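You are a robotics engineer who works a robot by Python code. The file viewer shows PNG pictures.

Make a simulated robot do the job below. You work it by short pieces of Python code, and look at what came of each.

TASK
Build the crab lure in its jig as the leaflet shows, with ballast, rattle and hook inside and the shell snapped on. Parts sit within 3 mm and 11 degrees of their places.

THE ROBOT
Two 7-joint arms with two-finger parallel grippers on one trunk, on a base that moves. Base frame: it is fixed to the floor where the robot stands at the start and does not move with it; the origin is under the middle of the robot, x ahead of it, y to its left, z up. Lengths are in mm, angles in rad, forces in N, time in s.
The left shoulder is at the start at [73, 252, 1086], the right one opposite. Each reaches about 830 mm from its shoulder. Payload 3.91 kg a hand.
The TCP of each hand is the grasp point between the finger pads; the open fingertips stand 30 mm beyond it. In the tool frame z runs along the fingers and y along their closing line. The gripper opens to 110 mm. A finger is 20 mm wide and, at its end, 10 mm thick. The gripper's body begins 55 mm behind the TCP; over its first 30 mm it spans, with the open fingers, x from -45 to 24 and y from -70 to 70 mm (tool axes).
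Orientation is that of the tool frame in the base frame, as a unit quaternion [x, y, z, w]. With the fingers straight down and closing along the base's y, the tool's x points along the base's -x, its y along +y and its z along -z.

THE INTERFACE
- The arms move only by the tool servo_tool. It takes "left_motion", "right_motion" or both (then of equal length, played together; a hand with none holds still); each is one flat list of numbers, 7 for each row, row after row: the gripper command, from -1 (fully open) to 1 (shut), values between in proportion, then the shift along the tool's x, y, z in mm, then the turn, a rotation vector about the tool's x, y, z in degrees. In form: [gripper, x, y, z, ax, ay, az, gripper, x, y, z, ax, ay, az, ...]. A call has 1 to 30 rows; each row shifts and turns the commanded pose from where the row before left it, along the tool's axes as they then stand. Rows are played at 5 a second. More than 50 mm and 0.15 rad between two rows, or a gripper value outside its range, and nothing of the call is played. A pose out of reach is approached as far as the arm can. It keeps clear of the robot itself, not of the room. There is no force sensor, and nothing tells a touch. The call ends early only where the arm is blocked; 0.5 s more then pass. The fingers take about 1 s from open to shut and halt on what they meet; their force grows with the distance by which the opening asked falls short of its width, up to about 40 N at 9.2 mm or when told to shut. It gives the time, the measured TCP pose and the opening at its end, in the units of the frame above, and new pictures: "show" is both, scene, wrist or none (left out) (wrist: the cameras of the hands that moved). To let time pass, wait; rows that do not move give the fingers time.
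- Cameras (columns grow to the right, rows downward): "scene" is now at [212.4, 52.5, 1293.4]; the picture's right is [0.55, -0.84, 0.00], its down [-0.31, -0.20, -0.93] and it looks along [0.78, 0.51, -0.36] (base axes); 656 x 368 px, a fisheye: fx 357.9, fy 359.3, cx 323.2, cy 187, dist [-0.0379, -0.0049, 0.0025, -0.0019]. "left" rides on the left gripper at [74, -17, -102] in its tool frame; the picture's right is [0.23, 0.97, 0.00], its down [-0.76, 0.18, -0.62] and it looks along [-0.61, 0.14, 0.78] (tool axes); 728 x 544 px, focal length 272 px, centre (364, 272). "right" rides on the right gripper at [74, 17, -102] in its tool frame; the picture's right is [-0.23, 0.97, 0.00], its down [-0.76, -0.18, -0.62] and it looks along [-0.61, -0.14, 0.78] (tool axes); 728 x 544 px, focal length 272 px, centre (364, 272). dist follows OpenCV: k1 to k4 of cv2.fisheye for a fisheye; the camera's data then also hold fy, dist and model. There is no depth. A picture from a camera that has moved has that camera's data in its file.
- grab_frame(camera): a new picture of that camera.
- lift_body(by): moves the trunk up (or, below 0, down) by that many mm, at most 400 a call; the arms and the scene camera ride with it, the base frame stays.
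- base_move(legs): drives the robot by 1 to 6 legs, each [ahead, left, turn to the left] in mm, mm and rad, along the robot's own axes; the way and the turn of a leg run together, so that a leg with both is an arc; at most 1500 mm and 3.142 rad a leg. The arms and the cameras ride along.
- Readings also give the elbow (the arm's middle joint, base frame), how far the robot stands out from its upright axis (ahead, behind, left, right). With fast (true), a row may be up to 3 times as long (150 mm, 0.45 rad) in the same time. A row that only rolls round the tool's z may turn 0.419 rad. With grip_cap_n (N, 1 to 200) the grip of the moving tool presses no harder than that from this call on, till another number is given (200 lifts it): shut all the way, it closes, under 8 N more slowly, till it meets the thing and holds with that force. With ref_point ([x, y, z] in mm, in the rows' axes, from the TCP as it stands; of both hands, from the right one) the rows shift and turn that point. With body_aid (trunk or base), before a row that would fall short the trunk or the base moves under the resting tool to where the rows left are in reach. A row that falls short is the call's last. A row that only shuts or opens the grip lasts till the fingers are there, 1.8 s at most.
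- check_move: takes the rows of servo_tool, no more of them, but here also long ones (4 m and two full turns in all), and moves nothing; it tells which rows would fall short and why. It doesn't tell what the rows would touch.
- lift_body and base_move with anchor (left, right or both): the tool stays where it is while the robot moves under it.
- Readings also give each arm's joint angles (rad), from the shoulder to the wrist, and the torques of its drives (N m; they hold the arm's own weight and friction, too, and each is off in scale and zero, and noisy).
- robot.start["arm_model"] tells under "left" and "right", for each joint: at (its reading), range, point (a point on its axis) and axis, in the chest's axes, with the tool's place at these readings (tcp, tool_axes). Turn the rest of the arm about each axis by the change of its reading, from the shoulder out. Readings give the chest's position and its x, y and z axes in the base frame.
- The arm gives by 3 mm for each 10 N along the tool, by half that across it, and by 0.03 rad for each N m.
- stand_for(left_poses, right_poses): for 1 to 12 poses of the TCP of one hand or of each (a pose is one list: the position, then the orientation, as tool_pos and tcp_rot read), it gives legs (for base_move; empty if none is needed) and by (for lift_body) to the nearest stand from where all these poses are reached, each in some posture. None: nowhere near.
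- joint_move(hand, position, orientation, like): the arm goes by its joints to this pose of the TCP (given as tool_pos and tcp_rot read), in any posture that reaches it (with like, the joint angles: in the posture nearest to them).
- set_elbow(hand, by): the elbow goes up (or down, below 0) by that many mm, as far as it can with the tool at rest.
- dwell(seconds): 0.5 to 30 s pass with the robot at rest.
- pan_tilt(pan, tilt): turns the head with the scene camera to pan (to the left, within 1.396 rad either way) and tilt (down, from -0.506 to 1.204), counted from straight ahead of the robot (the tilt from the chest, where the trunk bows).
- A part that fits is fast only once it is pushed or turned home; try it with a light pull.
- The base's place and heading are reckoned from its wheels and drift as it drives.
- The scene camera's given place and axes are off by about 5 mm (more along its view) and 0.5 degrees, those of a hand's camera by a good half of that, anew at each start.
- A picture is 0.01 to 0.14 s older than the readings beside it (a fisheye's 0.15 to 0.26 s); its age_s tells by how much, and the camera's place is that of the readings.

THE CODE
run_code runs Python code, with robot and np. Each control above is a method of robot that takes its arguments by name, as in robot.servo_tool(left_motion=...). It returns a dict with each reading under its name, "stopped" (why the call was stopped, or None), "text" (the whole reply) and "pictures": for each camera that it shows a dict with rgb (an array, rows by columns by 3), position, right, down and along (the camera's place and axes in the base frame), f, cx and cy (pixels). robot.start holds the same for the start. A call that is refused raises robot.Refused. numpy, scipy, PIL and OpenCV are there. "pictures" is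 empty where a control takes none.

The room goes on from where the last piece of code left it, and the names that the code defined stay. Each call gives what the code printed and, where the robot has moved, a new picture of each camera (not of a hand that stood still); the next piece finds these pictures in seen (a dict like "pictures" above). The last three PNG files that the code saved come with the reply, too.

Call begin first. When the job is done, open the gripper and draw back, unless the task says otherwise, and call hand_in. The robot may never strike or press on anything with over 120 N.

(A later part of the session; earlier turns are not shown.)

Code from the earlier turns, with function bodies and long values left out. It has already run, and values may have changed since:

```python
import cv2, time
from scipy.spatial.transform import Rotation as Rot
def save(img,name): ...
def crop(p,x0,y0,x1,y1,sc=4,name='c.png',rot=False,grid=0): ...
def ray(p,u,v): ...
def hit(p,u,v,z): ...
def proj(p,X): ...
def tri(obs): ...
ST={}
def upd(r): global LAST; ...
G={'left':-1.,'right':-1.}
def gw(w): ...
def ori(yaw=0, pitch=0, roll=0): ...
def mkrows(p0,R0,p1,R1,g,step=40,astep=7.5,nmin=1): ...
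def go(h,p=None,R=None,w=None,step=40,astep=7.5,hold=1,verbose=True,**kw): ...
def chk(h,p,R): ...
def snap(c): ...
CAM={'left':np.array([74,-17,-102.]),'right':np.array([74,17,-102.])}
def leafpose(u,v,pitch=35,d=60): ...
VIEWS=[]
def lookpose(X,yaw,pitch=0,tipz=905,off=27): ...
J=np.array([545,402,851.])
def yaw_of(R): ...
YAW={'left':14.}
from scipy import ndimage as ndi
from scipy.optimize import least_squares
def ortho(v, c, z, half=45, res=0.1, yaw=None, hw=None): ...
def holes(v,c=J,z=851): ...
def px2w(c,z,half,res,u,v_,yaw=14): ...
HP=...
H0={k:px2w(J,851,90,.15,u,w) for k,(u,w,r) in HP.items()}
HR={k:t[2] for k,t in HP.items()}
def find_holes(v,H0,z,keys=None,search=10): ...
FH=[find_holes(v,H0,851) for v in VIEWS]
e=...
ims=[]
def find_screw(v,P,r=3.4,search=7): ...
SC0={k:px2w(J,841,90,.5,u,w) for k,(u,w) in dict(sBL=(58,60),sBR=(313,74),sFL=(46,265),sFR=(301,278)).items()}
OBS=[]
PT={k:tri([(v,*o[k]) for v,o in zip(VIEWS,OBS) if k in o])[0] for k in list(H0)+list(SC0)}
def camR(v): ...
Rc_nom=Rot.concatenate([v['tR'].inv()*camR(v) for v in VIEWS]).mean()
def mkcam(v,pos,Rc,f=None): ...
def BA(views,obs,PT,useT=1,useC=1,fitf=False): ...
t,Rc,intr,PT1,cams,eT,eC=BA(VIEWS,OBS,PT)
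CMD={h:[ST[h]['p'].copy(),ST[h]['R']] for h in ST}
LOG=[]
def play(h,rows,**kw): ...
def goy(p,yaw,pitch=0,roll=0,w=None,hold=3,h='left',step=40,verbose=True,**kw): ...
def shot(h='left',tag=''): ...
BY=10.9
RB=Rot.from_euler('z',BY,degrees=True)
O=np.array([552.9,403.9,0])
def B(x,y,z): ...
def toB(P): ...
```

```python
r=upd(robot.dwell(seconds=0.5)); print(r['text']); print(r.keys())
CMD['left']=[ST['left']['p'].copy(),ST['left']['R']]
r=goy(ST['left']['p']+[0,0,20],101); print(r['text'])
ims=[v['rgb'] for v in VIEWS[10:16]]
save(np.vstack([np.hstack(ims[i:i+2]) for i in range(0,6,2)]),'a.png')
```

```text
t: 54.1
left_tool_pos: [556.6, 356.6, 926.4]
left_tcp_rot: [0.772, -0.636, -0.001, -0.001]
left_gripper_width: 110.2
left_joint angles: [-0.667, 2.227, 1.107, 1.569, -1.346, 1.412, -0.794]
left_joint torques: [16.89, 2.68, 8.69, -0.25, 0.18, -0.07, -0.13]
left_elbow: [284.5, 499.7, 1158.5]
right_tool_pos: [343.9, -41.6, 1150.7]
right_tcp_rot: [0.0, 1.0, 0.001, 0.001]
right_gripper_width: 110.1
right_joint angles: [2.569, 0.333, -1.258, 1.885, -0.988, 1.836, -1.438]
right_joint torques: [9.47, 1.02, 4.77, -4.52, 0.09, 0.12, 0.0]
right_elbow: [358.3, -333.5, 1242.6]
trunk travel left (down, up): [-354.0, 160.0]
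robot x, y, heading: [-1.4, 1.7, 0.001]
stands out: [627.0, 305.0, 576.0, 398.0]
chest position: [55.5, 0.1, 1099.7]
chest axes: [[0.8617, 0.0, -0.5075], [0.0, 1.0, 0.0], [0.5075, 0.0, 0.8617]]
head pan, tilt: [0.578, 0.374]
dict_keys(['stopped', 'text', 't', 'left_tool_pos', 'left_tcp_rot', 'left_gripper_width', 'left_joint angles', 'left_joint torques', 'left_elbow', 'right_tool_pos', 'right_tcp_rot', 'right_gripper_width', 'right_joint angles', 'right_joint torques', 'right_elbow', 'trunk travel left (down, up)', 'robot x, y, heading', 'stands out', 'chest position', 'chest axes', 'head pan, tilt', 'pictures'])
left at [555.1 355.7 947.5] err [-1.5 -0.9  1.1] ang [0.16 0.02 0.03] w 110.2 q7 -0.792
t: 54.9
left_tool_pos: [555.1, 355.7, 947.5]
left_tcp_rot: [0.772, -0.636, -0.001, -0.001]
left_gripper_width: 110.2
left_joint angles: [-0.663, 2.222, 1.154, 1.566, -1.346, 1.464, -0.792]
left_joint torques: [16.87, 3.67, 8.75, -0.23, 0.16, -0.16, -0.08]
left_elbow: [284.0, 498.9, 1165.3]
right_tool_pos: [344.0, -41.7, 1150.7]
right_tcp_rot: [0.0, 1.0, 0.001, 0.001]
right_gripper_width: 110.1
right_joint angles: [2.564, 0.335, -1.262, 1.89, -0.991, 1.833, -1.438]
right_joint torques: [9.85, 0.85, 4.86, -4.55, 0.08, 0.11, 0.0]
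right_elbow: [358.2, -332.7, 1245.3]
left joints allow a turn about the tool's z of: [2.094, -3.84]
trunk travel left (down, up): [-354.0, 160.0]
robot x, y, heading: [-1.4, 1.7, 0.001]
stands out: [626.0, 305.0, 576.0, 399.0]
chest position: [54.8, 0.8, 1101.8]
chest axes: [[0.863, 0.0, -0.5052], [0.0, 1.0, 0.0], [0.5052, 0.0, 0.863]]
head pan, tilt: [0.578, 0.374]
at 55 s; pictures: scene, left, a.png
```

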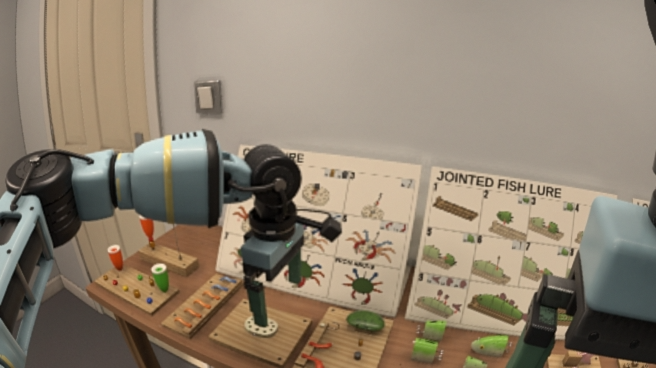

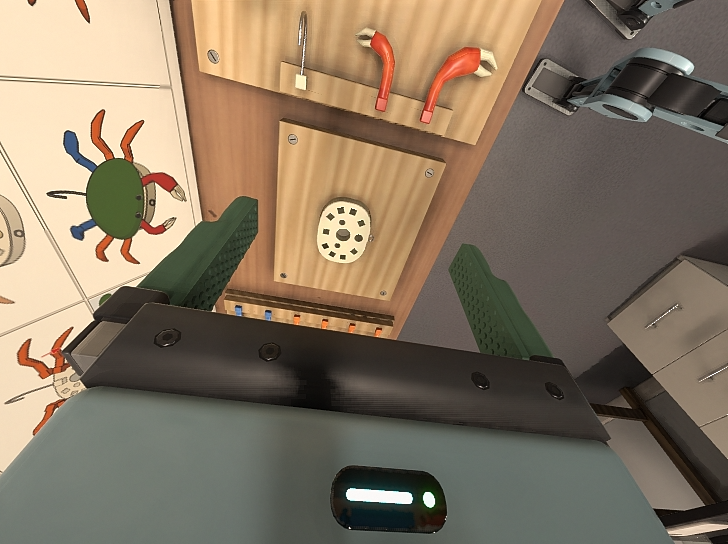

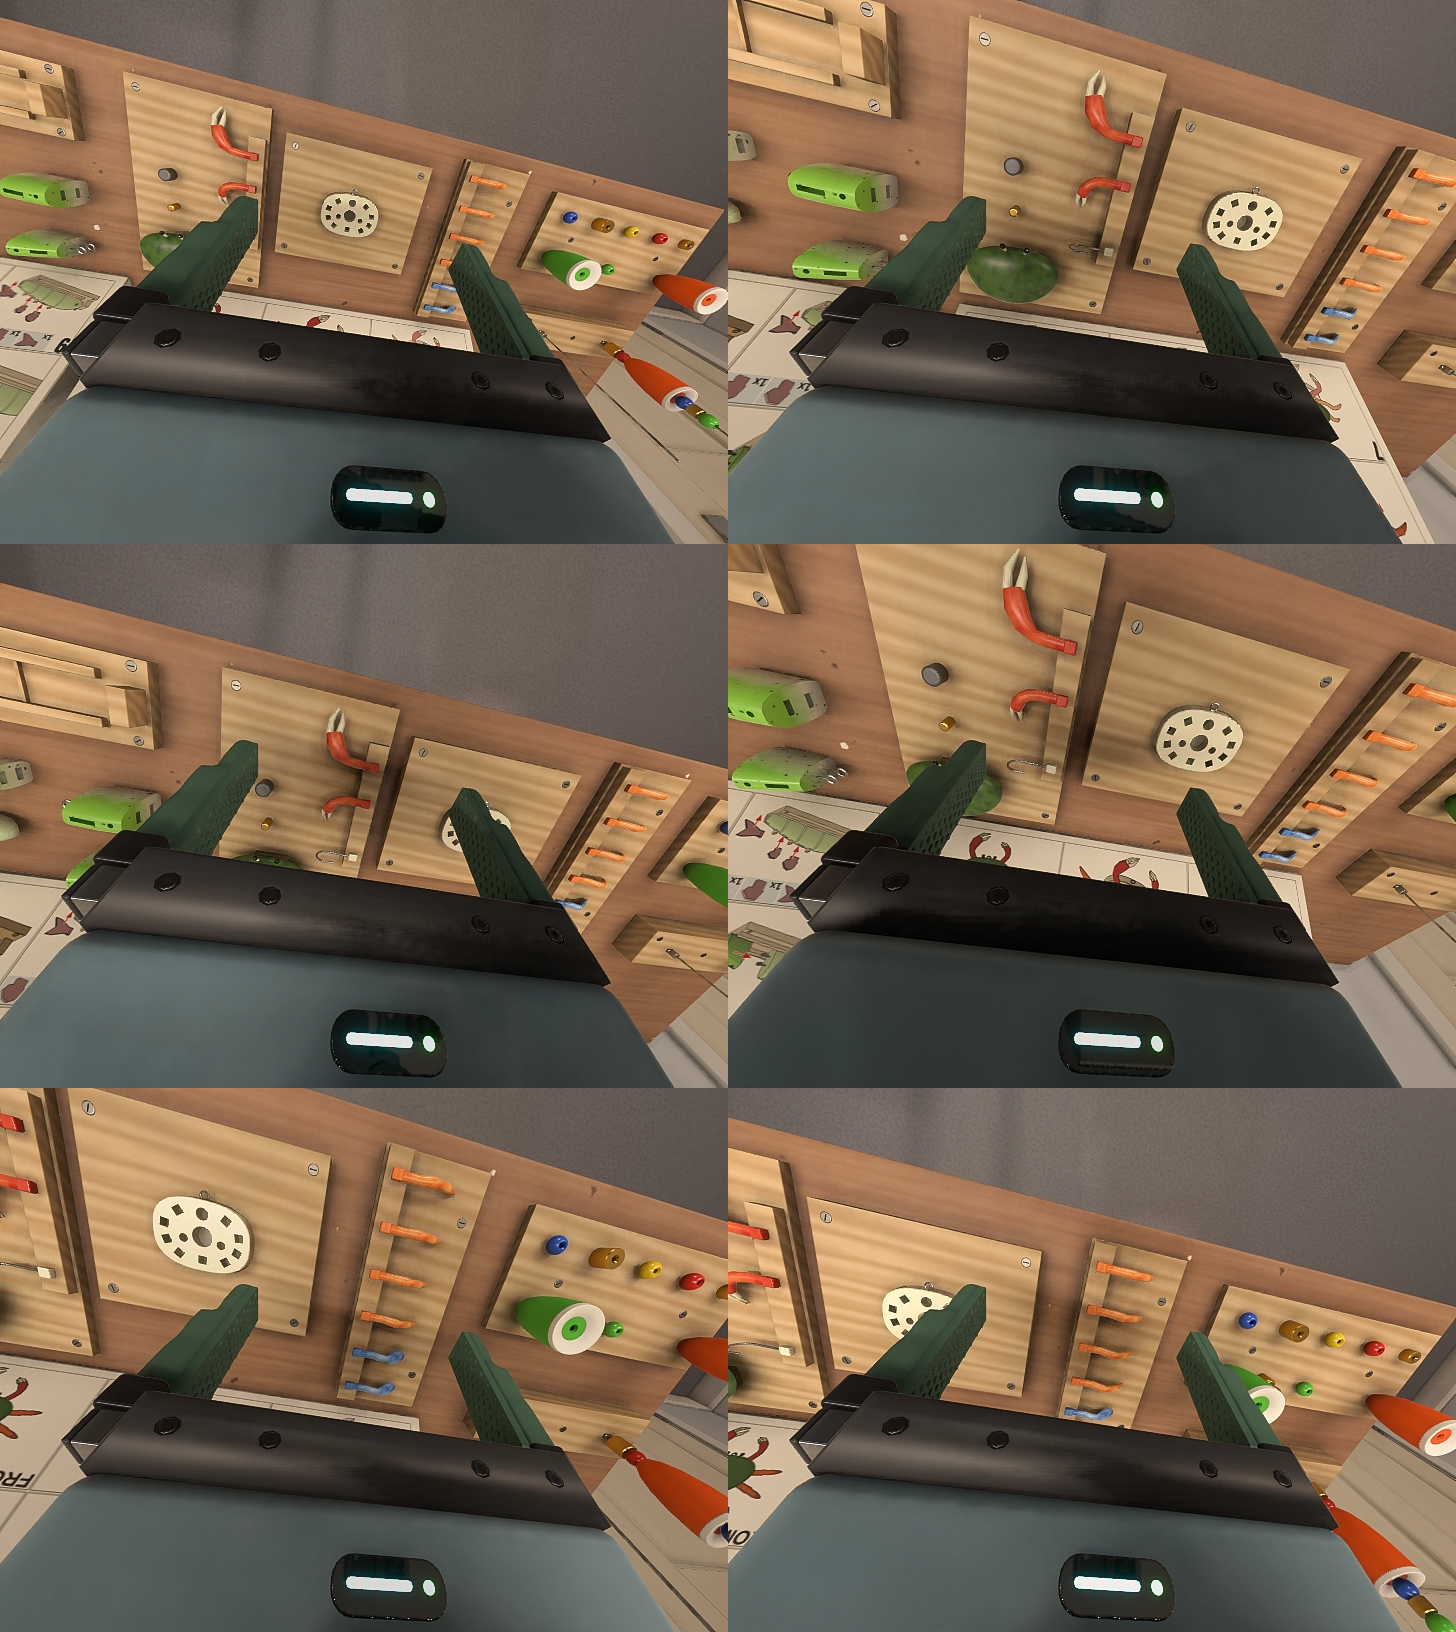

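```python
CT,CR=t.copy(),Rc
def camfrom(v,t=None,Rc=None):
    t=CT if t is None else t; Rc=CR if Rc is None else Rc
    h=v['h']
    # average of the TCP reading and the camera's own given pose
    Rt2=camR(v)*Rc_nom.inv(); Rt=Rot.concatenate([v['tR'],Rt2]).mean(); pt=(v['tp']+v['position']-Rt.apply(CAM['left']))/2
    c=mkcam(v,pt+Rt.apply(t),Rt*Rc); c['tp_est']=pt;c['tR_est']=Rt; return c
save(ortho(camfrom(VIEWS[10]),B(0,-30,0),834,130,0.35,hw=250)[0],'a.png')
save(ortho(camfrom(VIEWS[11]),B(0,-150,0),838,120,0.2,hw=90)[0],'b.png')
save(ortho(camfrom(VIEWS[14]),B(10,120,0),843,120,0.2,hw=60)[0],'c.png')
```

```text
at 55 s; pictures: a.png, b.png, c.png
```

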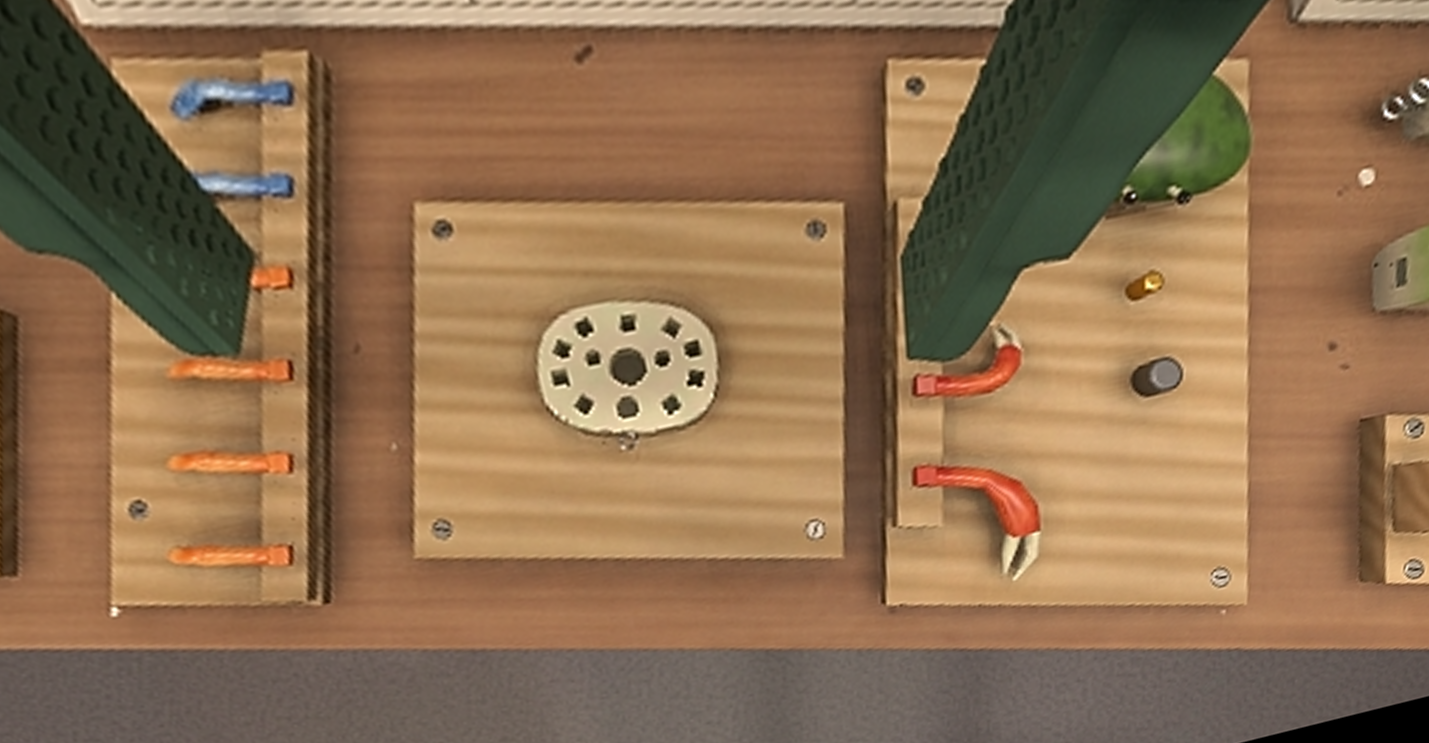

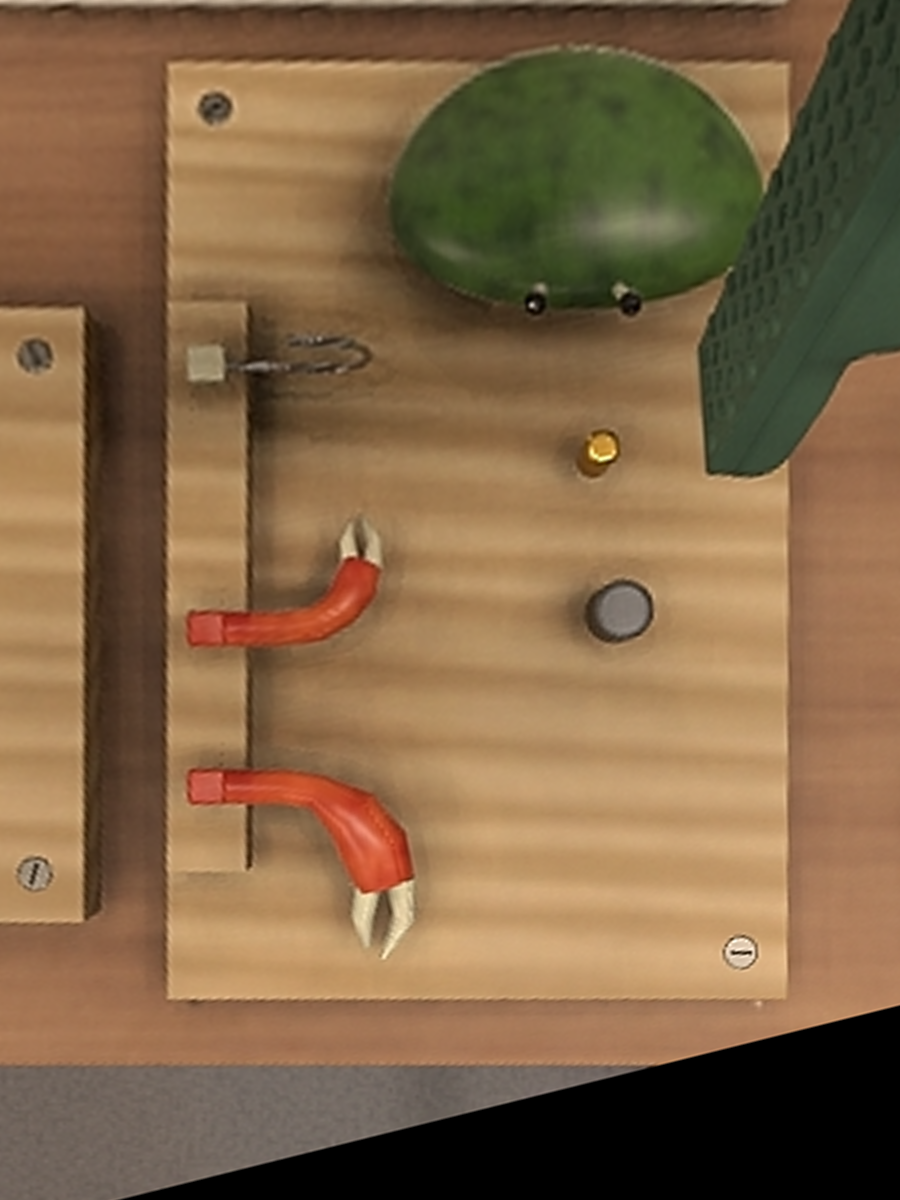

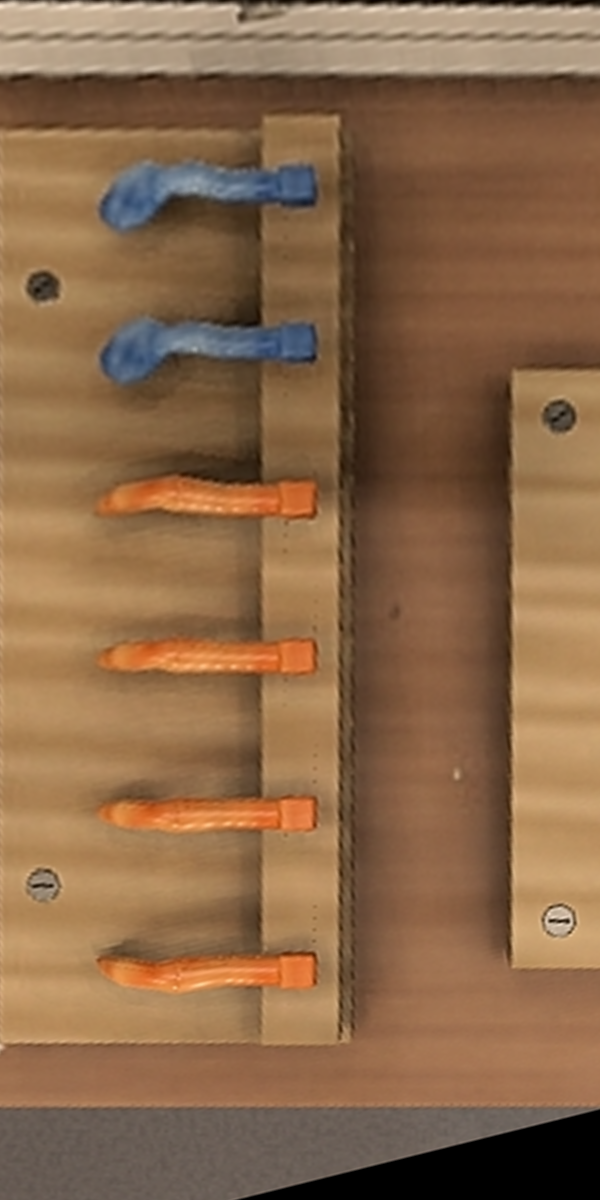

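```python
def o2w(c,z,half,res,hw,u,w): return B(0,0,0)*0+np.array([c[0],c[1],z])+RB.apply([half-(w+.5)*res,hw-(u+.5)*res,0])
PT=dict(PT1)
PT['rBL']=o2w(B(0,-30,0),834,130,.35,250,914,85); PT['rFR']=o2w(B(0,-30,0),834,130,.35,250,1220,577); PT['lF']=o2w(B(0,-30,0),834,130,.35,250,138,510)
PT['lB']=PT['lF']+RB.apply([125,0,0])
SCK=[k for k in PT if k not in H0]
def fingermask(v,uv):
    # True where uv is on the gripper (green / black) or outside
    u,w=int(round(uv[0])),int(round(uv[1]))
    if not(8<u<720 and 8<w<536): return True
    if w>296+ (u-140)*0.125 and 60<u<620: return True
    pa=v['rgb'][w-5:w+6,u-5:u+6].astype(float).reshape(-1,3)
    return ((pa[:,1]>pa[:,0]*1.15)&(pa[:,1]>25)).mean()>0.08
def observe(v,PT,search=6):
    c=camfrom(v); o={}
    Hh={k:PT[k] for k in H0}
    ks=[k for k in H0 if not fingermask(v,proj(c,PT[k])[0])]
    if len(ks)>=5:
        f=find_holes(c,Hh,PT['ballast'][2],ks,search=search)
        for k in ks:
            A0={'ballast':126,'rattle':43,'pinL':21.5,'pinR':21.5}.get(k,27)
            if 0.8<f[k][1]/A0<1.2: o[k]=f[k][0]
    for k in SCK:
        uv=proj(c,PT[k])[0]
        if fingermask(v,uv) or (PT[k]-c['position'])@c['along']<20: continue
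        try:
            uv,ok,_=find_screw(c,PT[k],search=search)
            if ok:o[k]=uv
        except Exception as e: pass
    return o
OBS=[observe(v,PT) for v in VIEWS]
for v,o in zip(VIEWS,OBS): print(v['tag'],len([k for k in o if k in H0]),[k for k in o if k in SCK])
t,Rc,intr,PT1,cams,eT,eC=BA(VIEWS,OBS,PT,fitf=True)
t,Rc,intr,PT1,cams,eT,eC=BA(VIEWS,OBS,PT)
print(np.c_[eT,eC].round(2))
for k in PT1: print(k,toB(PT1[k]).round(2))
```

```text
jig0 13 ['sBR', 'sFL', 'sFR']
jig60 13 ['sBR', 'sFR', 'rBL']
jig104 13 ['sBL', 'sBR', 'sFL', 'sFR']
jig150 13 ['sBL', 'sBR', 'sFL', 'sFR', 'rFR']
jig194 13 ['sBL', 'sBR', 'sFL', 'sFR', 'rBL', 'lF']
jig240 13 ['sBL', 'sFL', 'sFR', 'rBL']
jig284 13 ['sBL', 'sBR', 'sFL', 'sFR']
jig284t 13 ['sBL', 'sBR', 'sFL', 'sFR']
jig104t 13 ['sBL', 'sBR', 'sFL', 'sFR', 'rBL']
jig14t 13 ['sBL', 'sBR', 'sFL', 'sFR', 'rFR']
s-10,0,1020,11,-15 13 ['sBR', 'sFL', 'sFR', 'rFR']
s30,-140,925,11,-15 13 ['sBL', 'sBR', 'sFL', 'sFR', 'rFR']
s-30,-130,925,11,-15 0 ['sBR', 'sFL', 'sFR', 'rFR']
s20,-90,925,11,0 13 ['sBL', 'sBR', 'sFL', 'sFR']
s30,100,925,11,-15 13 ['sBL', 'sBR', 'sFL', 'sFR', 'lF']
s-30,100,925,11,-15 5 ['sBL', 'sBR', 'sFL', 'sFR']
s0,90,920,101,0 5 ['sBL', 'sFL', 'lF']
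s-30,90,920,101,0 0 ['sBL', 'sFL']
s30,130,920,101,-20 7 ['sBL', 'sFL', 'lF', 'lB']
s0,-60,920,101,0 13 ['sBR', 'sFL', 'sFR', 'rBL']
t [ 77.33 -16.62 -99.59] +- [0.41 0.24 1.05] rot [ 0.101  0.116 -0.256] intr [-1.69 -0.42 -1.95] [0.74 0.18 0.47] px rms 0.112
t [  78.02  -16.43 -101.09] +- [0.27 0.21 0.95] rot [-0.186  0.105 -0.245] intr [ 0. -0. -0.] [0.01 0.01 0.01] px rms 0.117
[[ 0.58  1.15  0.68 -0.07 -0.05 -0.09  0.58 -1.21  0.01 -0.01 -0.11 -0.  ]
 [-0.13  0.81  0.53  0.02  0.03  0.02 -0.07 -0.81 -1.46 -0.06  0.08 -0.05]
 [ 0.31  0.85 -1.   -0.   -0.06 -0.14 -0.31 -0.14 -0.4  -0.02 -0.08 -0.17]
 [ 0.03  0.27  0.71  0.01 -0.08 -0.03 -0.7   0.42 -0.3   0.03  0.02 -0.01]
 [ 0.69  1.09 -0.54 -0.01 -0.01  0.02 -0.52 -1.2  -0.68 -0.04  0.18  0.07]
 [-0.53  0.03 -0.99 -0.17  0.02  0.06 -0.26 -0.45 -1.08 -0.02  0.04  0.02]
 [ 0.64  0.55  0.5  -0.04 -0.13  0.13  0.31  0.26 -0.07  0.03 -0.01  0.17]
 [-0.76  0.69  0.77  0.05  0.01  0.15  0.46 -0.24 -1.37  0.1   0.08  0.16]
 [-0.06  0.49 -0.08 -0.05 -0.11 -0.07 -0.17 -0.43 -0.12 -0.06 -0.   -0.  ]
 [-0.31  0.91 -0.21 -0.06  0.    0.    0.57  0.36  0.1  -0.01  0.02 -0.2 ]
 [-0.26  0.85  2.63 -0.09  0.07  0.06 -0.19 -0.05  0.52 -0.04 -0.09 -0.07]
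 [ 0.25  0.63 -0.55 -0.07  0.06  0.07  0.41 -0.92  0.03  0.01 -0.09 -0.1 ]
 [ 0.4   0.51  1.38  0.08  0.01 -0.04 -0.65 -0.64 -1.86  0.05 -0.03 -0.11]
 [-0.48 -0.05  0.9   0.11 -0.03 -0.04 -0.6  -0.28 -1.7  -0.05 -0.03  0.05]
 [ 0.19 -0.16  0.96  0.01  0.17  0.1   0.36 -1.12 -0.51 -0.04  0.05 -0.05]
 [ 0.28 -0.05  1.22  0.03  0.04  0.15 -0.2  -0.48 -0.16  0.05 -0.02  0.03]
 [ 0.27  0.45  0.23 -0.01  0.05  0.04  0.08 -1.   -0.47 -0.01  0.01  0.02]
 [ 0.45  0.81  1.36 -0.09 -0.08 -0.    0.13 -0.23 -0.99  0.07  0.05 -0.01]
 [-0.13  0.41  0.99 -0.04  0.08  0.12 -0.28 -1.24 -0.09 -0.08 -0.02  0.06]
 [ 0.01 -0.02  1.03 -0.03  0.09 -0.08 -0.43 -1.5   0.38  0.01 -0.04 -0.21]]
ballast [  0.09   0.12 842.1 ]
rattle [-13.87   0.06 842.13]
hook [ 15.04   0.17 842.17]
padL [ 13.51  15.16 842.13]
padR [ 13.6  -14.8  842.19]
legL2 [  5.98  22.6  842.19]
legR2 [  6.13 -22.3  842.22]
legL1 [ -4.01  23.56 842.2 ]
legR1 [ -3.83 -23.34 842.16]
clawL [-12.94  15.05 842.2 ]
clawR [-12.84 -14.88 842.17]
pinL [  3.03  12.12 842.19]
pinR [  3.12 -11.84 842.18]
sBL [ 49.33  66.22 833.84]
sBR [ 49.79 -65.62 833.79]
sFL [-56.28  65.68 834.28]
sFR [-55.5  -65.84 834.15]
rBL [ 103.05 -101.31  829.64]
rFR [ -72.22 -211.57  829.99]
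lF [-49.66 175.35 830.52]
lB [ 261.3   542.27 -301.55]
at 55 s; pictures: none, as the robot has not moved
```

```python
STD=('t:','left_','right_','trunk travel','robot x','stands out','chest ','head pan','left joints allow','right joints allow')
def odd(r):
    return [l for l in r['text'].split('\n') if not l.startswith(STD)]
def play(h,rows,**kw):
    r=None
    for i in range(0,len(rows),30):
        rr=rows[i:i+30]
        r=upd(robot.servo_tool(**{h+'_motion':[float(x) for row in rr for x in row]},**kw))
        p,R=CMD[h]
        for row in rr:
            p=p+R.apply(row[1:4]); R=R*Rot.from_rotvec(np.radians(row[4:7]))
        CMD[h]=[p,R]; LOG.append((h,p.copy(),R,ST[h]['p'].copy(),ST[h]['R']))
        if odd(r) or r['stopped']:
            print('NOTE',r['stopped'],odd(r)); CMD[h]=[ST[h]['p'].copy(),ST[h]['R']]; YAW[h]=unwrap(h)
            raise RuntimeError('move incomplete')
    return r
def unwrap(h):
    y=yaw_of(ST[h]['R']); return y+360*round((YAW[h]-y)/360)
goy([540,380,1000],60); goy([420,380,1030],0)
r=upd(robot.base_move(legs=[[-10,165,0],[0,0,0.19]])); print(r['text'])
for h in ST: CMD[h]=[ST[h]['p'].copy(),ST[h]['R']]
YAW['left']=yaw_of(ST['left']['R']); YAW['right']=yaw_of(ST['right']['R'])
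r=upd(robot.pan_tilt(pan=0.25,tilt=0.65))
```

```text
left at [ 543.3  379.4 1000. ] err [ 3.3 -0.6  0. ] ang [ 0.31 -0.08  0.  ] w 110.2 q7 -1.55
left at [ 422.9  380.8 1030.4] err [2.9 0.8 0.4] ang [-0.11  0.11 -0.23] w 110.2 q7 -2.409
t: 62.1
left_tool_pos: [331.4, 623.1, 1030.3]
left_tcp_rot: [-0.096, 0.995, -0.002, -0.001]
left_gripper_width: 110.2
left_joint angles: [-0.384, 1.876, 1.262, 2.0, -1.267, 1.772, -2.407]
left_joint torques: [10.64, 7.38, 7.54, -0.37, 0.19, -0.01, -0.05]
left_elbow: [61.4, 754.6, 1150.7]
right_tool_pos: [335.1, 192.7, 1150.3]
right_tcp_rot: [-0.097, 0.995, 0.0, 0.0]
right_gripper_width: 110.1
right_joint angles: [2.59, 0.328, -1.248, 1.869, -0.976, 1.852, -1.438]
right_joint torques: [9.23, 1.31, 4.84, -4.07, 0.08, 0.04, 0.0]
right_elbow: [405.6, -90.4, 1238.5]
trunk travel left (down, up): [-345.0, 169.0]
robot x, y, heading: [-4.8, 169.2, 0.191]
stands out: [475.0, 307.0, 632.0, 397.0]
chest position: [46.2, 178.8, 1092.3]
chest axes: [[0.8408, 0.1644, -0.5159], [-0.1919, 0.9814, 0.0001], [0.5063, 0.0989, 0.8567]]
head pan, tilt: [0.578, 0.374]
at 63 s; pictures: scene, right, left
```

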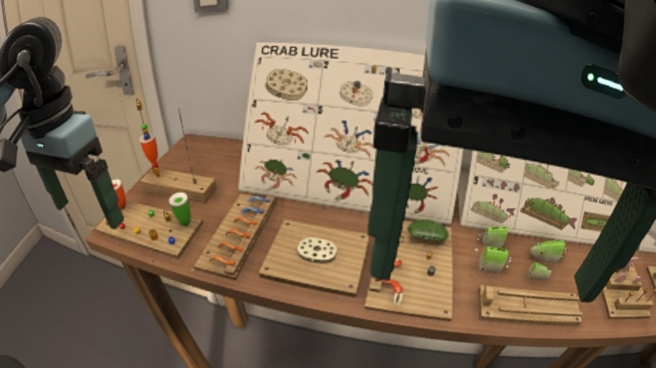

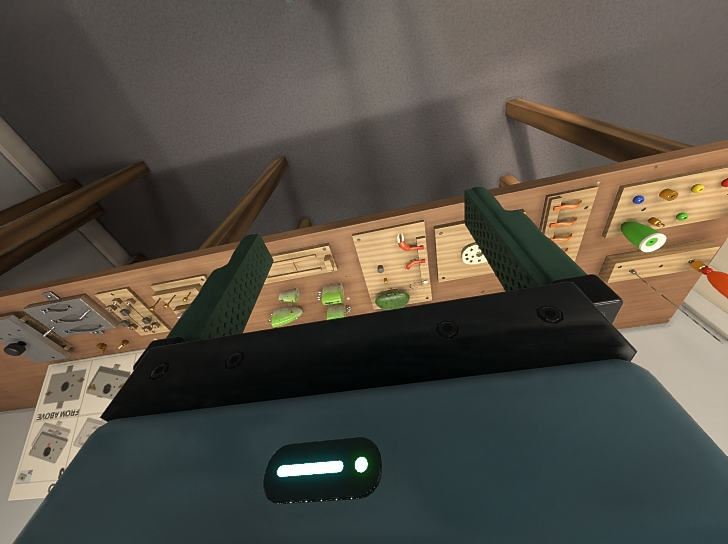

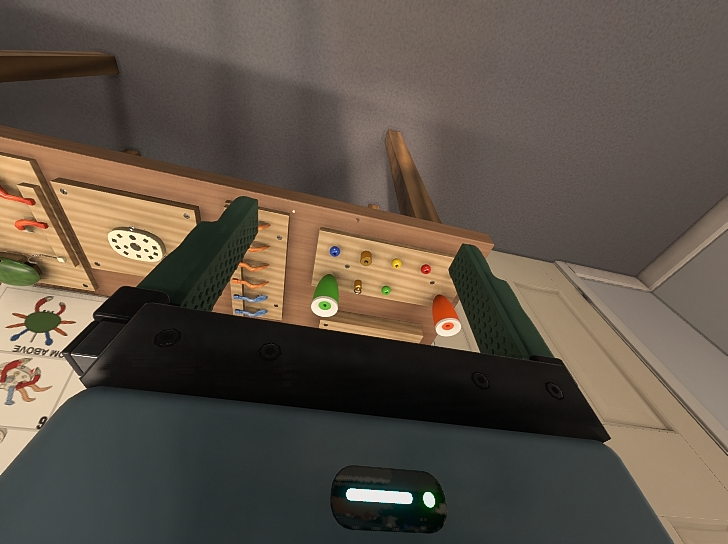

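```python
def sync(h):
    CMD[h]=[ST[h]['p'].copy(),ST[h]['R']]; YAW[h]=unwrap(h)
try:
    r=upd(robot.joint_move(hand='right',position=[float(x) for x in B(-220,-360,1030)],orientation=[float(x) for x in ori(40,30).as_quat()],like=[0.3,1.2,-0.5,2.0,1.0,1.0,0.0]))
    print(r['text'])
except robot.Refused as e: print(e)
sync('right');sync('left')
print(chk('left',B(-60,125,910),ori(11,70)))
```

```text
it found no way there; nothing moved
left hand would fall short: row 6 (row 6: joint 5 at its end (1 is at the shoulder); short by 27.0 mm and 0.157 rad; another posture of the arm reaches the last pose; with body_aid the robot looks for a place from which the rows are in reach)
at 63 s; pictures: scene
```

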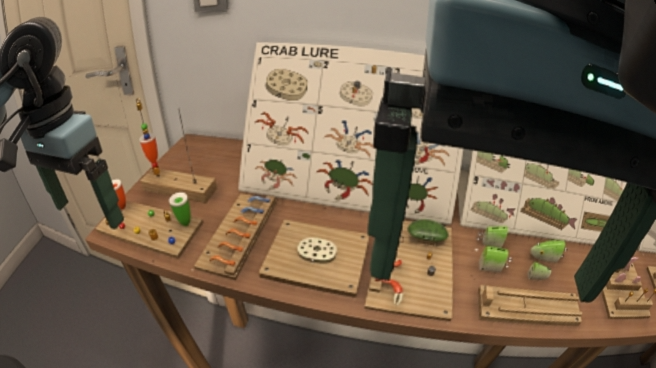

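```python
AM=robot.start['arm_model']
def fk(h,q,chest=None):
    m=AM[h]; R=Rot.identity(); tt=np.zeros(3); pts=[]
    for i in range(7):
        ax=np.array(m['axis'][i]);ax=ax/np.linalg.norm(ax);pt=np.array(m['point'][i]); pts.append(R.apply(pt)+tt)
        Ri=Rot.from_rotvec(ax*(q[i]-m['at'][i])); tt=tt+R.apply(pt-Ri.apply(pt)); R=R*Ri
    p=R.apply(m['tcp'])+tt; Rt=R*Rot.from_matrix(np.array(m['tool_axes']).T)
    cp,cR=chest or CH()
    return cR.apply(p)+cp,cR*Rt,cR.apply(np.array(pts))+cp
def CH():
    return np.array(LASTF['chest position']),Rot.from_matrix(np.array(LASTF['chest axes']).T)
_upd=upd
def upd(r):
    global LASTF
    if 'chest position' in r: LASTF=r
    return _upd(r)
upd(robot.dwell(seconds=.5))
for h in ST:
    p,R,pts=fk(h,ST[h]['q']); print(p-ST[h]['p'],np.degrees((R*ST[h]['R'].inv()).as_rotvec()),pts[3])
def ik(h,p,R,n=25,seed=0):
    rg=np.array(AM[h]['range']); rs=np.random.RandomState(seed); out=[]; ch=CH(); mid=rg.mean(1); half=(rg[:,1]-rg[:,0])/2
    for i in range(n):
        def f(q):
            a,b,_=fk(h,q,ch); return np.r_[(a-p)/10,(b*R.inv()).as_rotvec()*30,0.3*((q-mid)/half)**3]
        s=least_squares(f,rs.uniform(rg[:,0],rg[:,1]),bounds=(rg[:,0],rg[:,1]),max_nfev=60)
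        if np.linalg.norm(s.fun[:6])<0.2 and not any(np.abs(s.x-o).max()<0.2 for o in out): out.append(s.x)
    return out
for pos,R in [(B(-220,-360,1030),ori(40,30)),(B(-130,-130,900),ori(101,70))]:
    print(chk('right',pos,R))
    for q in ik('right',pos,R,10): print(q.round(2),toB(fk('right',q)[2][3]).round())
```

```text
[ 0.43266519 -0.01819772  1.51160204] [ 0.05475295 -0.06204358  0.08637353] [  60.17298118  753.23773329 1151.24124932]
[ 0.7792007   1.26377563 -0.02767438] [ 0.02836332 -0.0677159  -0.09458144] [ 404.94877873  -89.28170191 1239.37424637]
right hand would fall short: row 4 (row 4: joint 4 at its end (1 is at the shoulder); short by 17.0 mm and 0.052 rad; the last pose is in reach with the trunk moved by -50.0 mm; with body_aid the robot looks for a place from which the rows are in reach)
every row is in reach
[ 2.35  0.6  -2.25  1.93 -2.53 -0.36 -2.31] [-238. -545. 1132.]
[ 1.89  0.75 -1.65  1.93 -0.77  0.4   2.01] [-265. -581. 1021.]
[ 1.22  0.54 -0.78  1.93  1.64 -0.97 -0.72] [-320. -529.  864.]
at 64 s; pictures: scene
```

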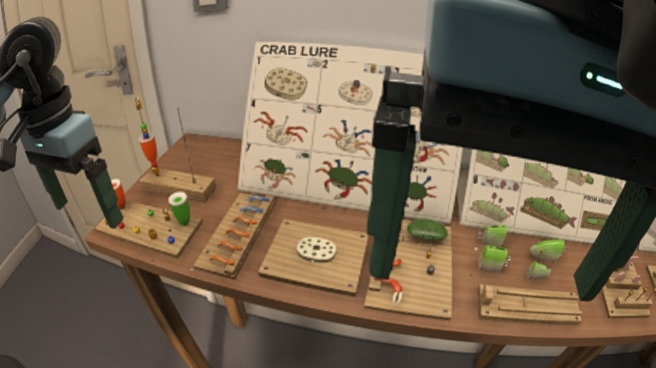

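```python
def chkpath(h,poses):
    p,R=CMD[h]; rows=[]
    for (p1,R1) in poses:
        rows+=mkrows(p,R,np.array(p1,float),R1,G[h],60,14); p,R=np.array(p1,float),R1
    return len(rows),robot.check_move(**{h+'_motion':[float(x) for row in rows for x in row]})['text']
print(chkpath('right',[(B(-150,-140,1000),ori(40,40)),(B(-60,-130,915),ori(11,68))]))
print(chkpath('right',[(B(-150,-140,1000),ori(40,40)),(B(-60,-130,915),ori(30,68)),(B(-60,-20,915),ori(30,68)),(B(-60,120,915),ori(30,68))]))
for q in ik('right',B(-60,-130,915),ori(11,68),12): print(q.round(2),toB(fk('right',q)[2][3]).round())
```

```text
(7, 'every row is in reach')
(12, "right hand would fall short: row 11, 12 (row 11: the arm would meet the robot's body; short by 47.0 mm and 0.0 rad; no clear posture reaches the last pose from here; it does with the base 71.0 mm ahead and 71.0 to the left; it does with the tool turned by [-0.035, 0.192, 0.175] rad about the base axes; with body_aid the robot looks for a place from which the rows are in reach)")
[ 1.08  0.02 -0.91  2.03 -0.48 -1.58  0.8 ] [-334. -361.  806.]
[ 2.35  0.12 -2.1   2.03 -2.67  1.59 -0.97] [-195. -391. 1146.]
at 64 s; pictures: scene
```

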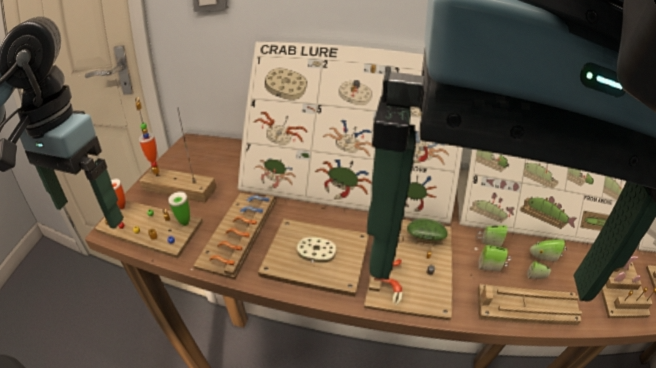

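```python
goy(B(-150,-140,1000),40,40,h='right',w=100,hold=1)
goy(B(-70,-130,920),11,66,h='right',hold=4)
v=shot('right','rprof1'); print(ST['right']['q'],toB(LASTF['right_elbow']))
crop(v,180,0,620,300,3,'a.png',rot=True)
```

```text
right at [ 430.5  238.3 1000.3] err [-1.6  0.2  0.3] ang [-0.13  0.07  0.32] w 99.9 q7 -1.806
right at [510.6 264.9 920. ] err [1.9 1.9 0. ] ang [ 0.31 -0.2   0.13] w 99.9 q7 -1.213
[2.119, 0.223, -1.871, 2.046, -2.798, 1.693, -1.213] [-189.50933144 -422.48685577 1083.6       ]
at 68 s; pictures: scene, right, a.png
```

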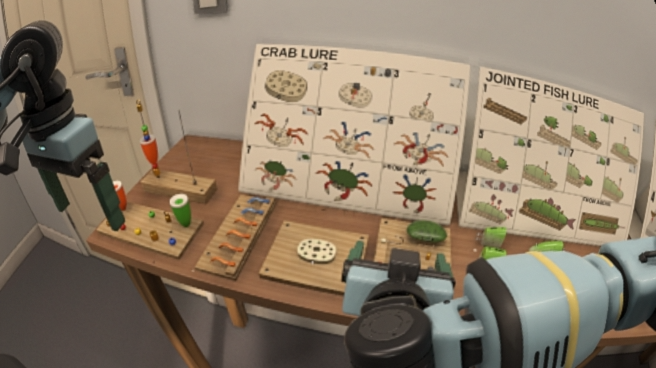

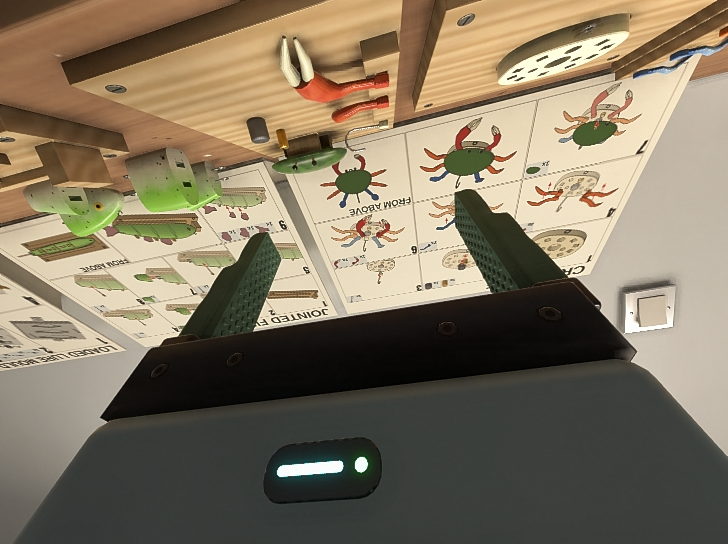

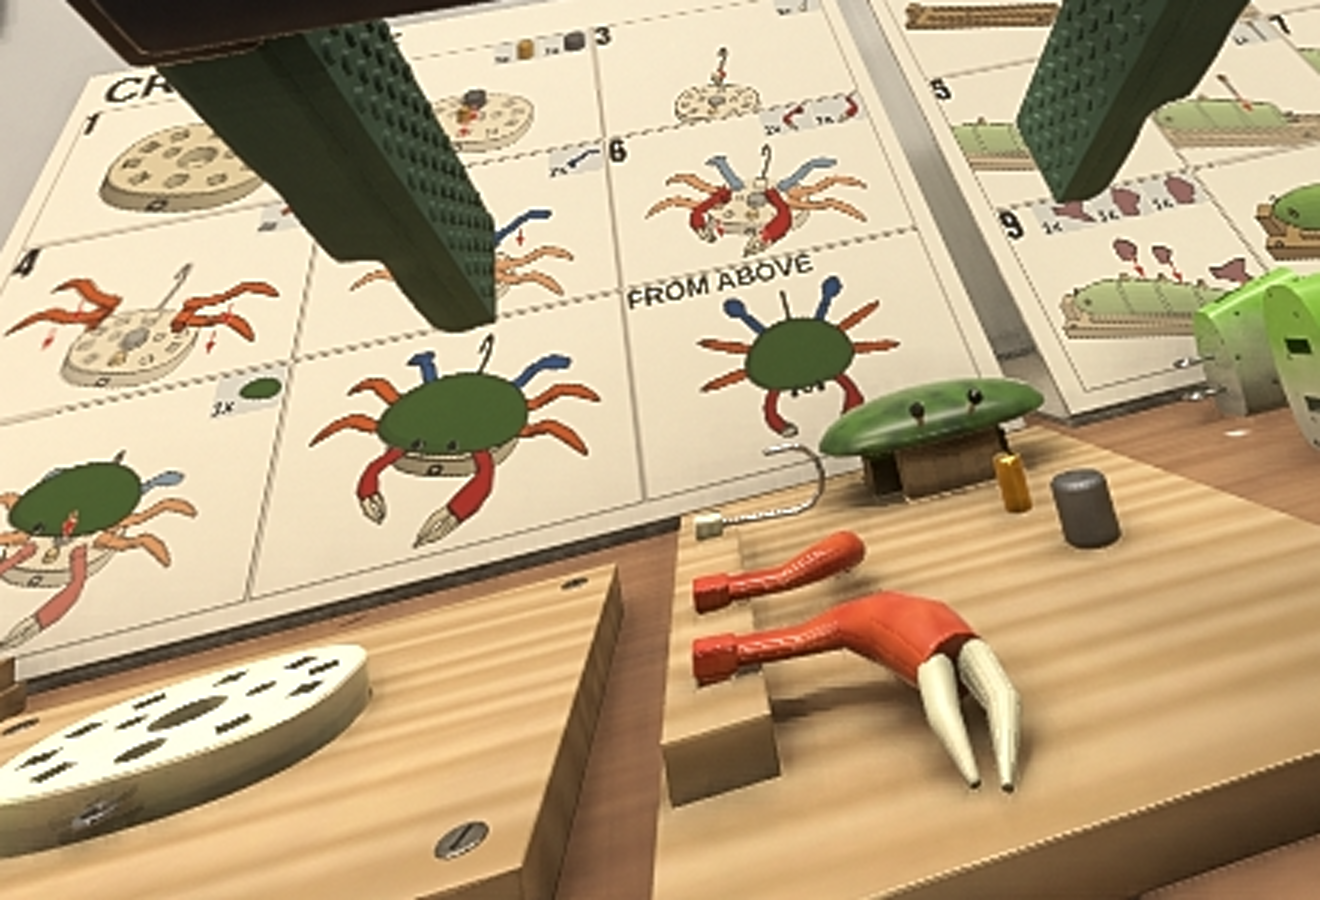

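```python
for (x,y,z,yaw,pitch) in [(-10,-150,925,20,62),(-30,-90,925,50,62),(-60,-50,920,50,66),(-70,-20,915,30,70),(-20,-20,950,45,35),(-10,-60,930,80,30),(-30,-130,935,40,30),(-120,-110,940,60,60)]:
    n,tx=chkpath('right',[(B(x,y,z),ori(yaw,pitch))])
    if tx!='every row is in reach': print((x,y,z,yaw,pitch),tx); continue
    goy(B(x,y,z),yaw,pitch,h='right',hold=4); v=shot('right',f'r{x},{y},{z},{yaw},{pitch}')
RV=[v for v in VIEWS if v['h']=='right']
ims=[v['rgb'][:330] for v in RV[1:]]
if len(ims)%2: ims.append(ims[0]*0)
save(np.vstack([np.hstack(ims[i:i+2]) for i in range(0,len(ims),2)]),'a.png')
crop(RV[1],200,40,480,220,5,'b.png',rot=True)
```

```text
right at [571.5 257.2 924.8] err [ 0.1  2.5 -0.2] ang [-0.04 -0.09 -0.02] w 99.9 q7 -1.339
right at [543.1 312.2 926.8] err [2.6 2.3 1.8] ang [ 0.07 -0.04  0.03] w 99.9 q7 -1.569
(-60, -50, 920, 50, 66) right hand would fall short: row 1 (row 1: joint 5 at its end (1 is at the shoulder); short by 5.0 mm and 0.017 rad; another posture of the arm reaches the last pose; with body_aid the robot looks for a place from which the rows are in reach)
right at [487.9 373.3 915.8] err [-0.   2.3  0.8] ang [-0.08 -0.06 -0.37] w 99.9 q7 -1.084
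right at [536.9 379.9 949.6] err [-0.1 -0.6 -0.4] ang [ 0.38 -0.1  -0.26] w 99.9 q7 -2.108
(-10, -60, 930, 80, 30) right hand would fall short: row 3 (row 3: joint 7 at its end (1 is at the shoulder); short by 8.0 mm and 0.105 rad; another posture of the arm reaches the last pose; with body_aid the robot looks for a place from which the rows are in reach)
right at [548.8 271.2 935. ] err [0.8 0.6 0. ] ang [-0.06  0.01 -0.06] w 99.9 q7 -2.089
right at [456.6 274.9 938.3] err [ 0.7  1.7 -1.7] ang [ 0.11 -0.11  0.16] w 99.9 q7 -1.651
at 78 s; pictures: scene, right, a.png, b.png
```

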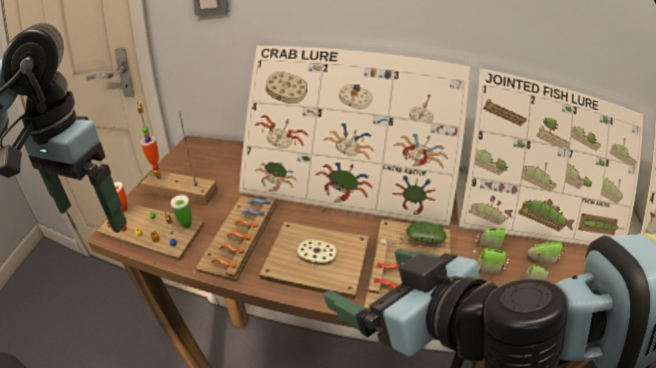

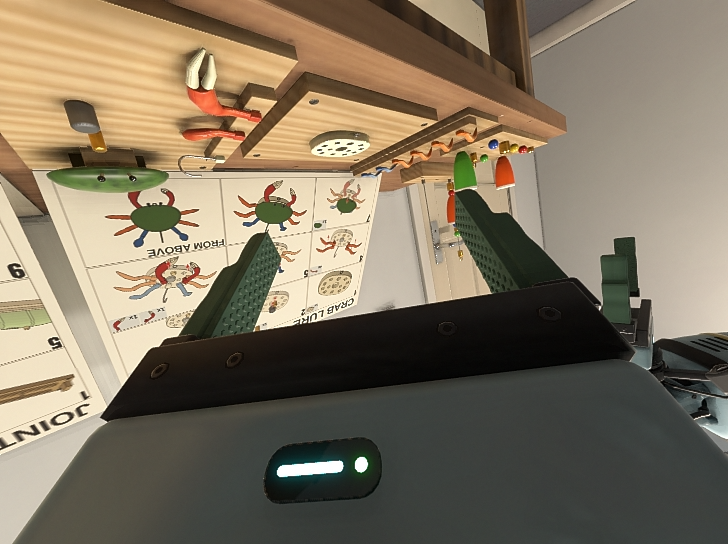

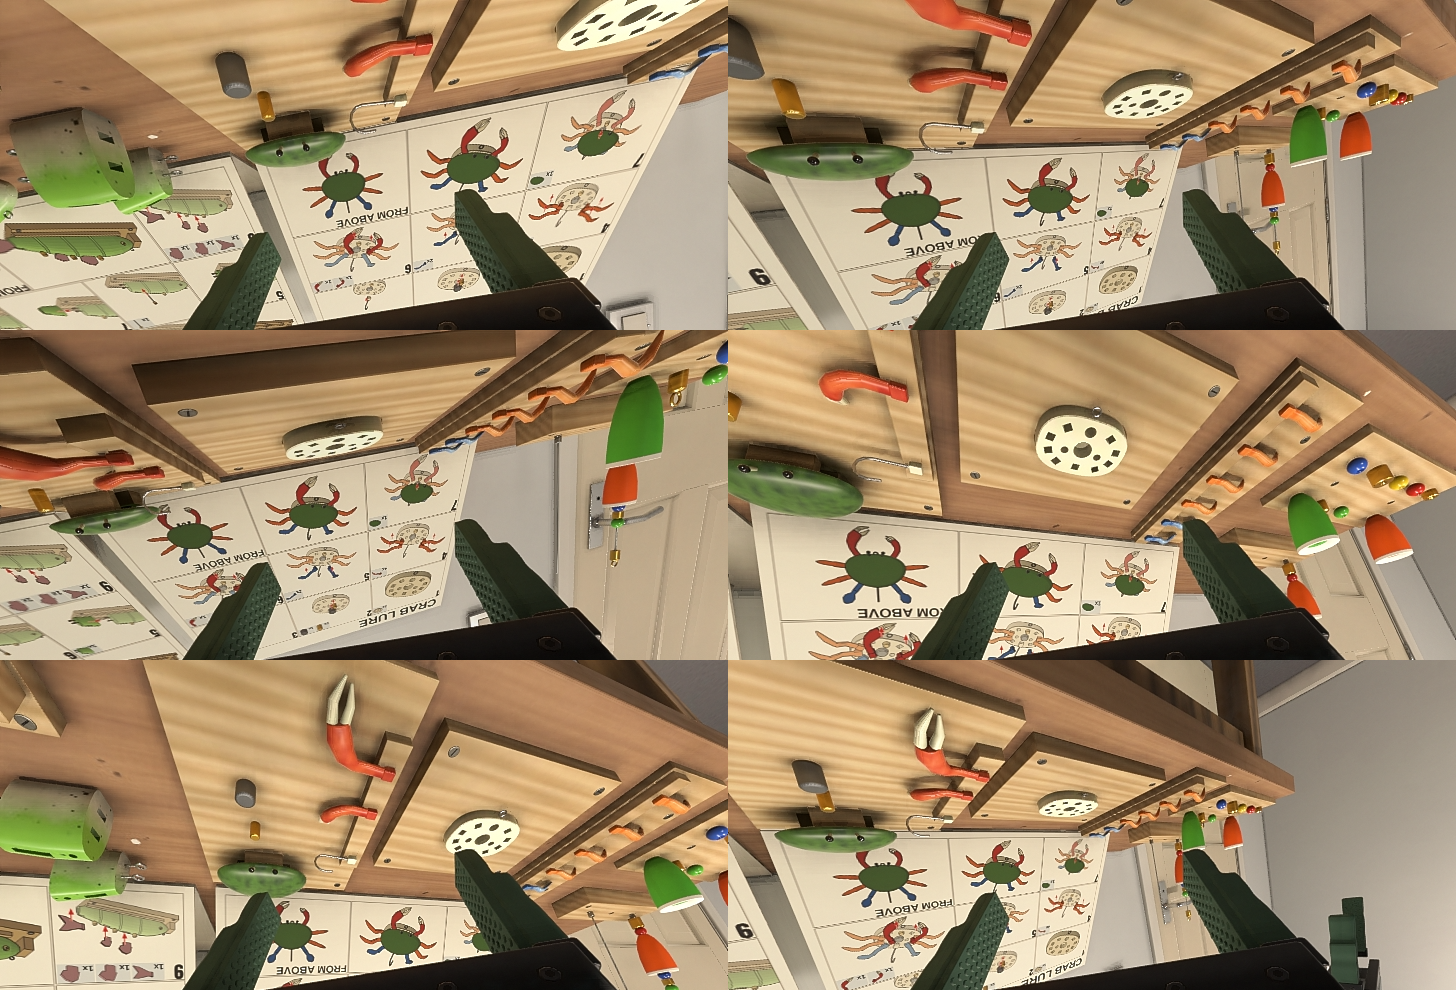

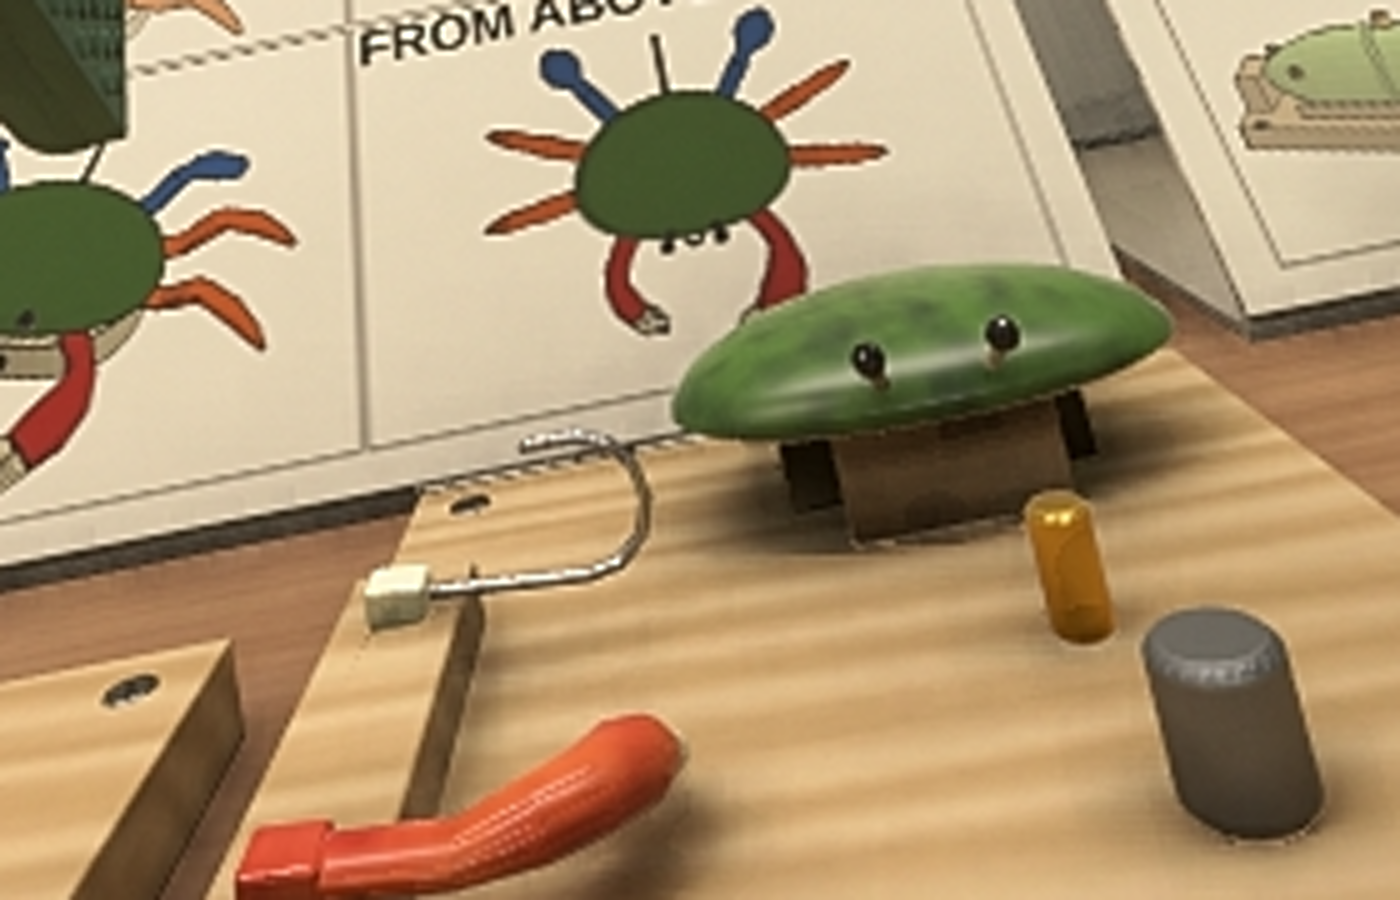

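```python
goy(B(-150,-220,960),60,60,h='right',hold=1)
sync('left'); print(YAW)
for (x,y,z,yaw,pitch) in [(-70,130,930,0,60),(-70,130,925,-15,62),(-70,130,925,11,55),(-60,110,930,-25,60)]:
    print((x,y,z,yaw,pitch),chkpath('left',[(B(-110,130,990),ori(5,25)),(B(x,y,z),ori(yaw,pitch))]))
```

```text
right at [450.2 161.5 957.8] err [ 3.   2.  -2.2] ang [ 0.11 -0.11  0.16] w 99.9 q7 -1.909
{'left': np.float64(11.135789906331444), 'right': 60}
(-70, 130, 930, 0, 60) (6, 'every row is in reach')
(-70, 130, 925, -15, 62) (6, 'every row is in reach')
(-70, 130, 925, 11, 55) (6, 'every row is in reach')
(-60, 110, 930, -25, 60) (7, 'every row is in reach')
at 79 s; pictures: scene, right
```

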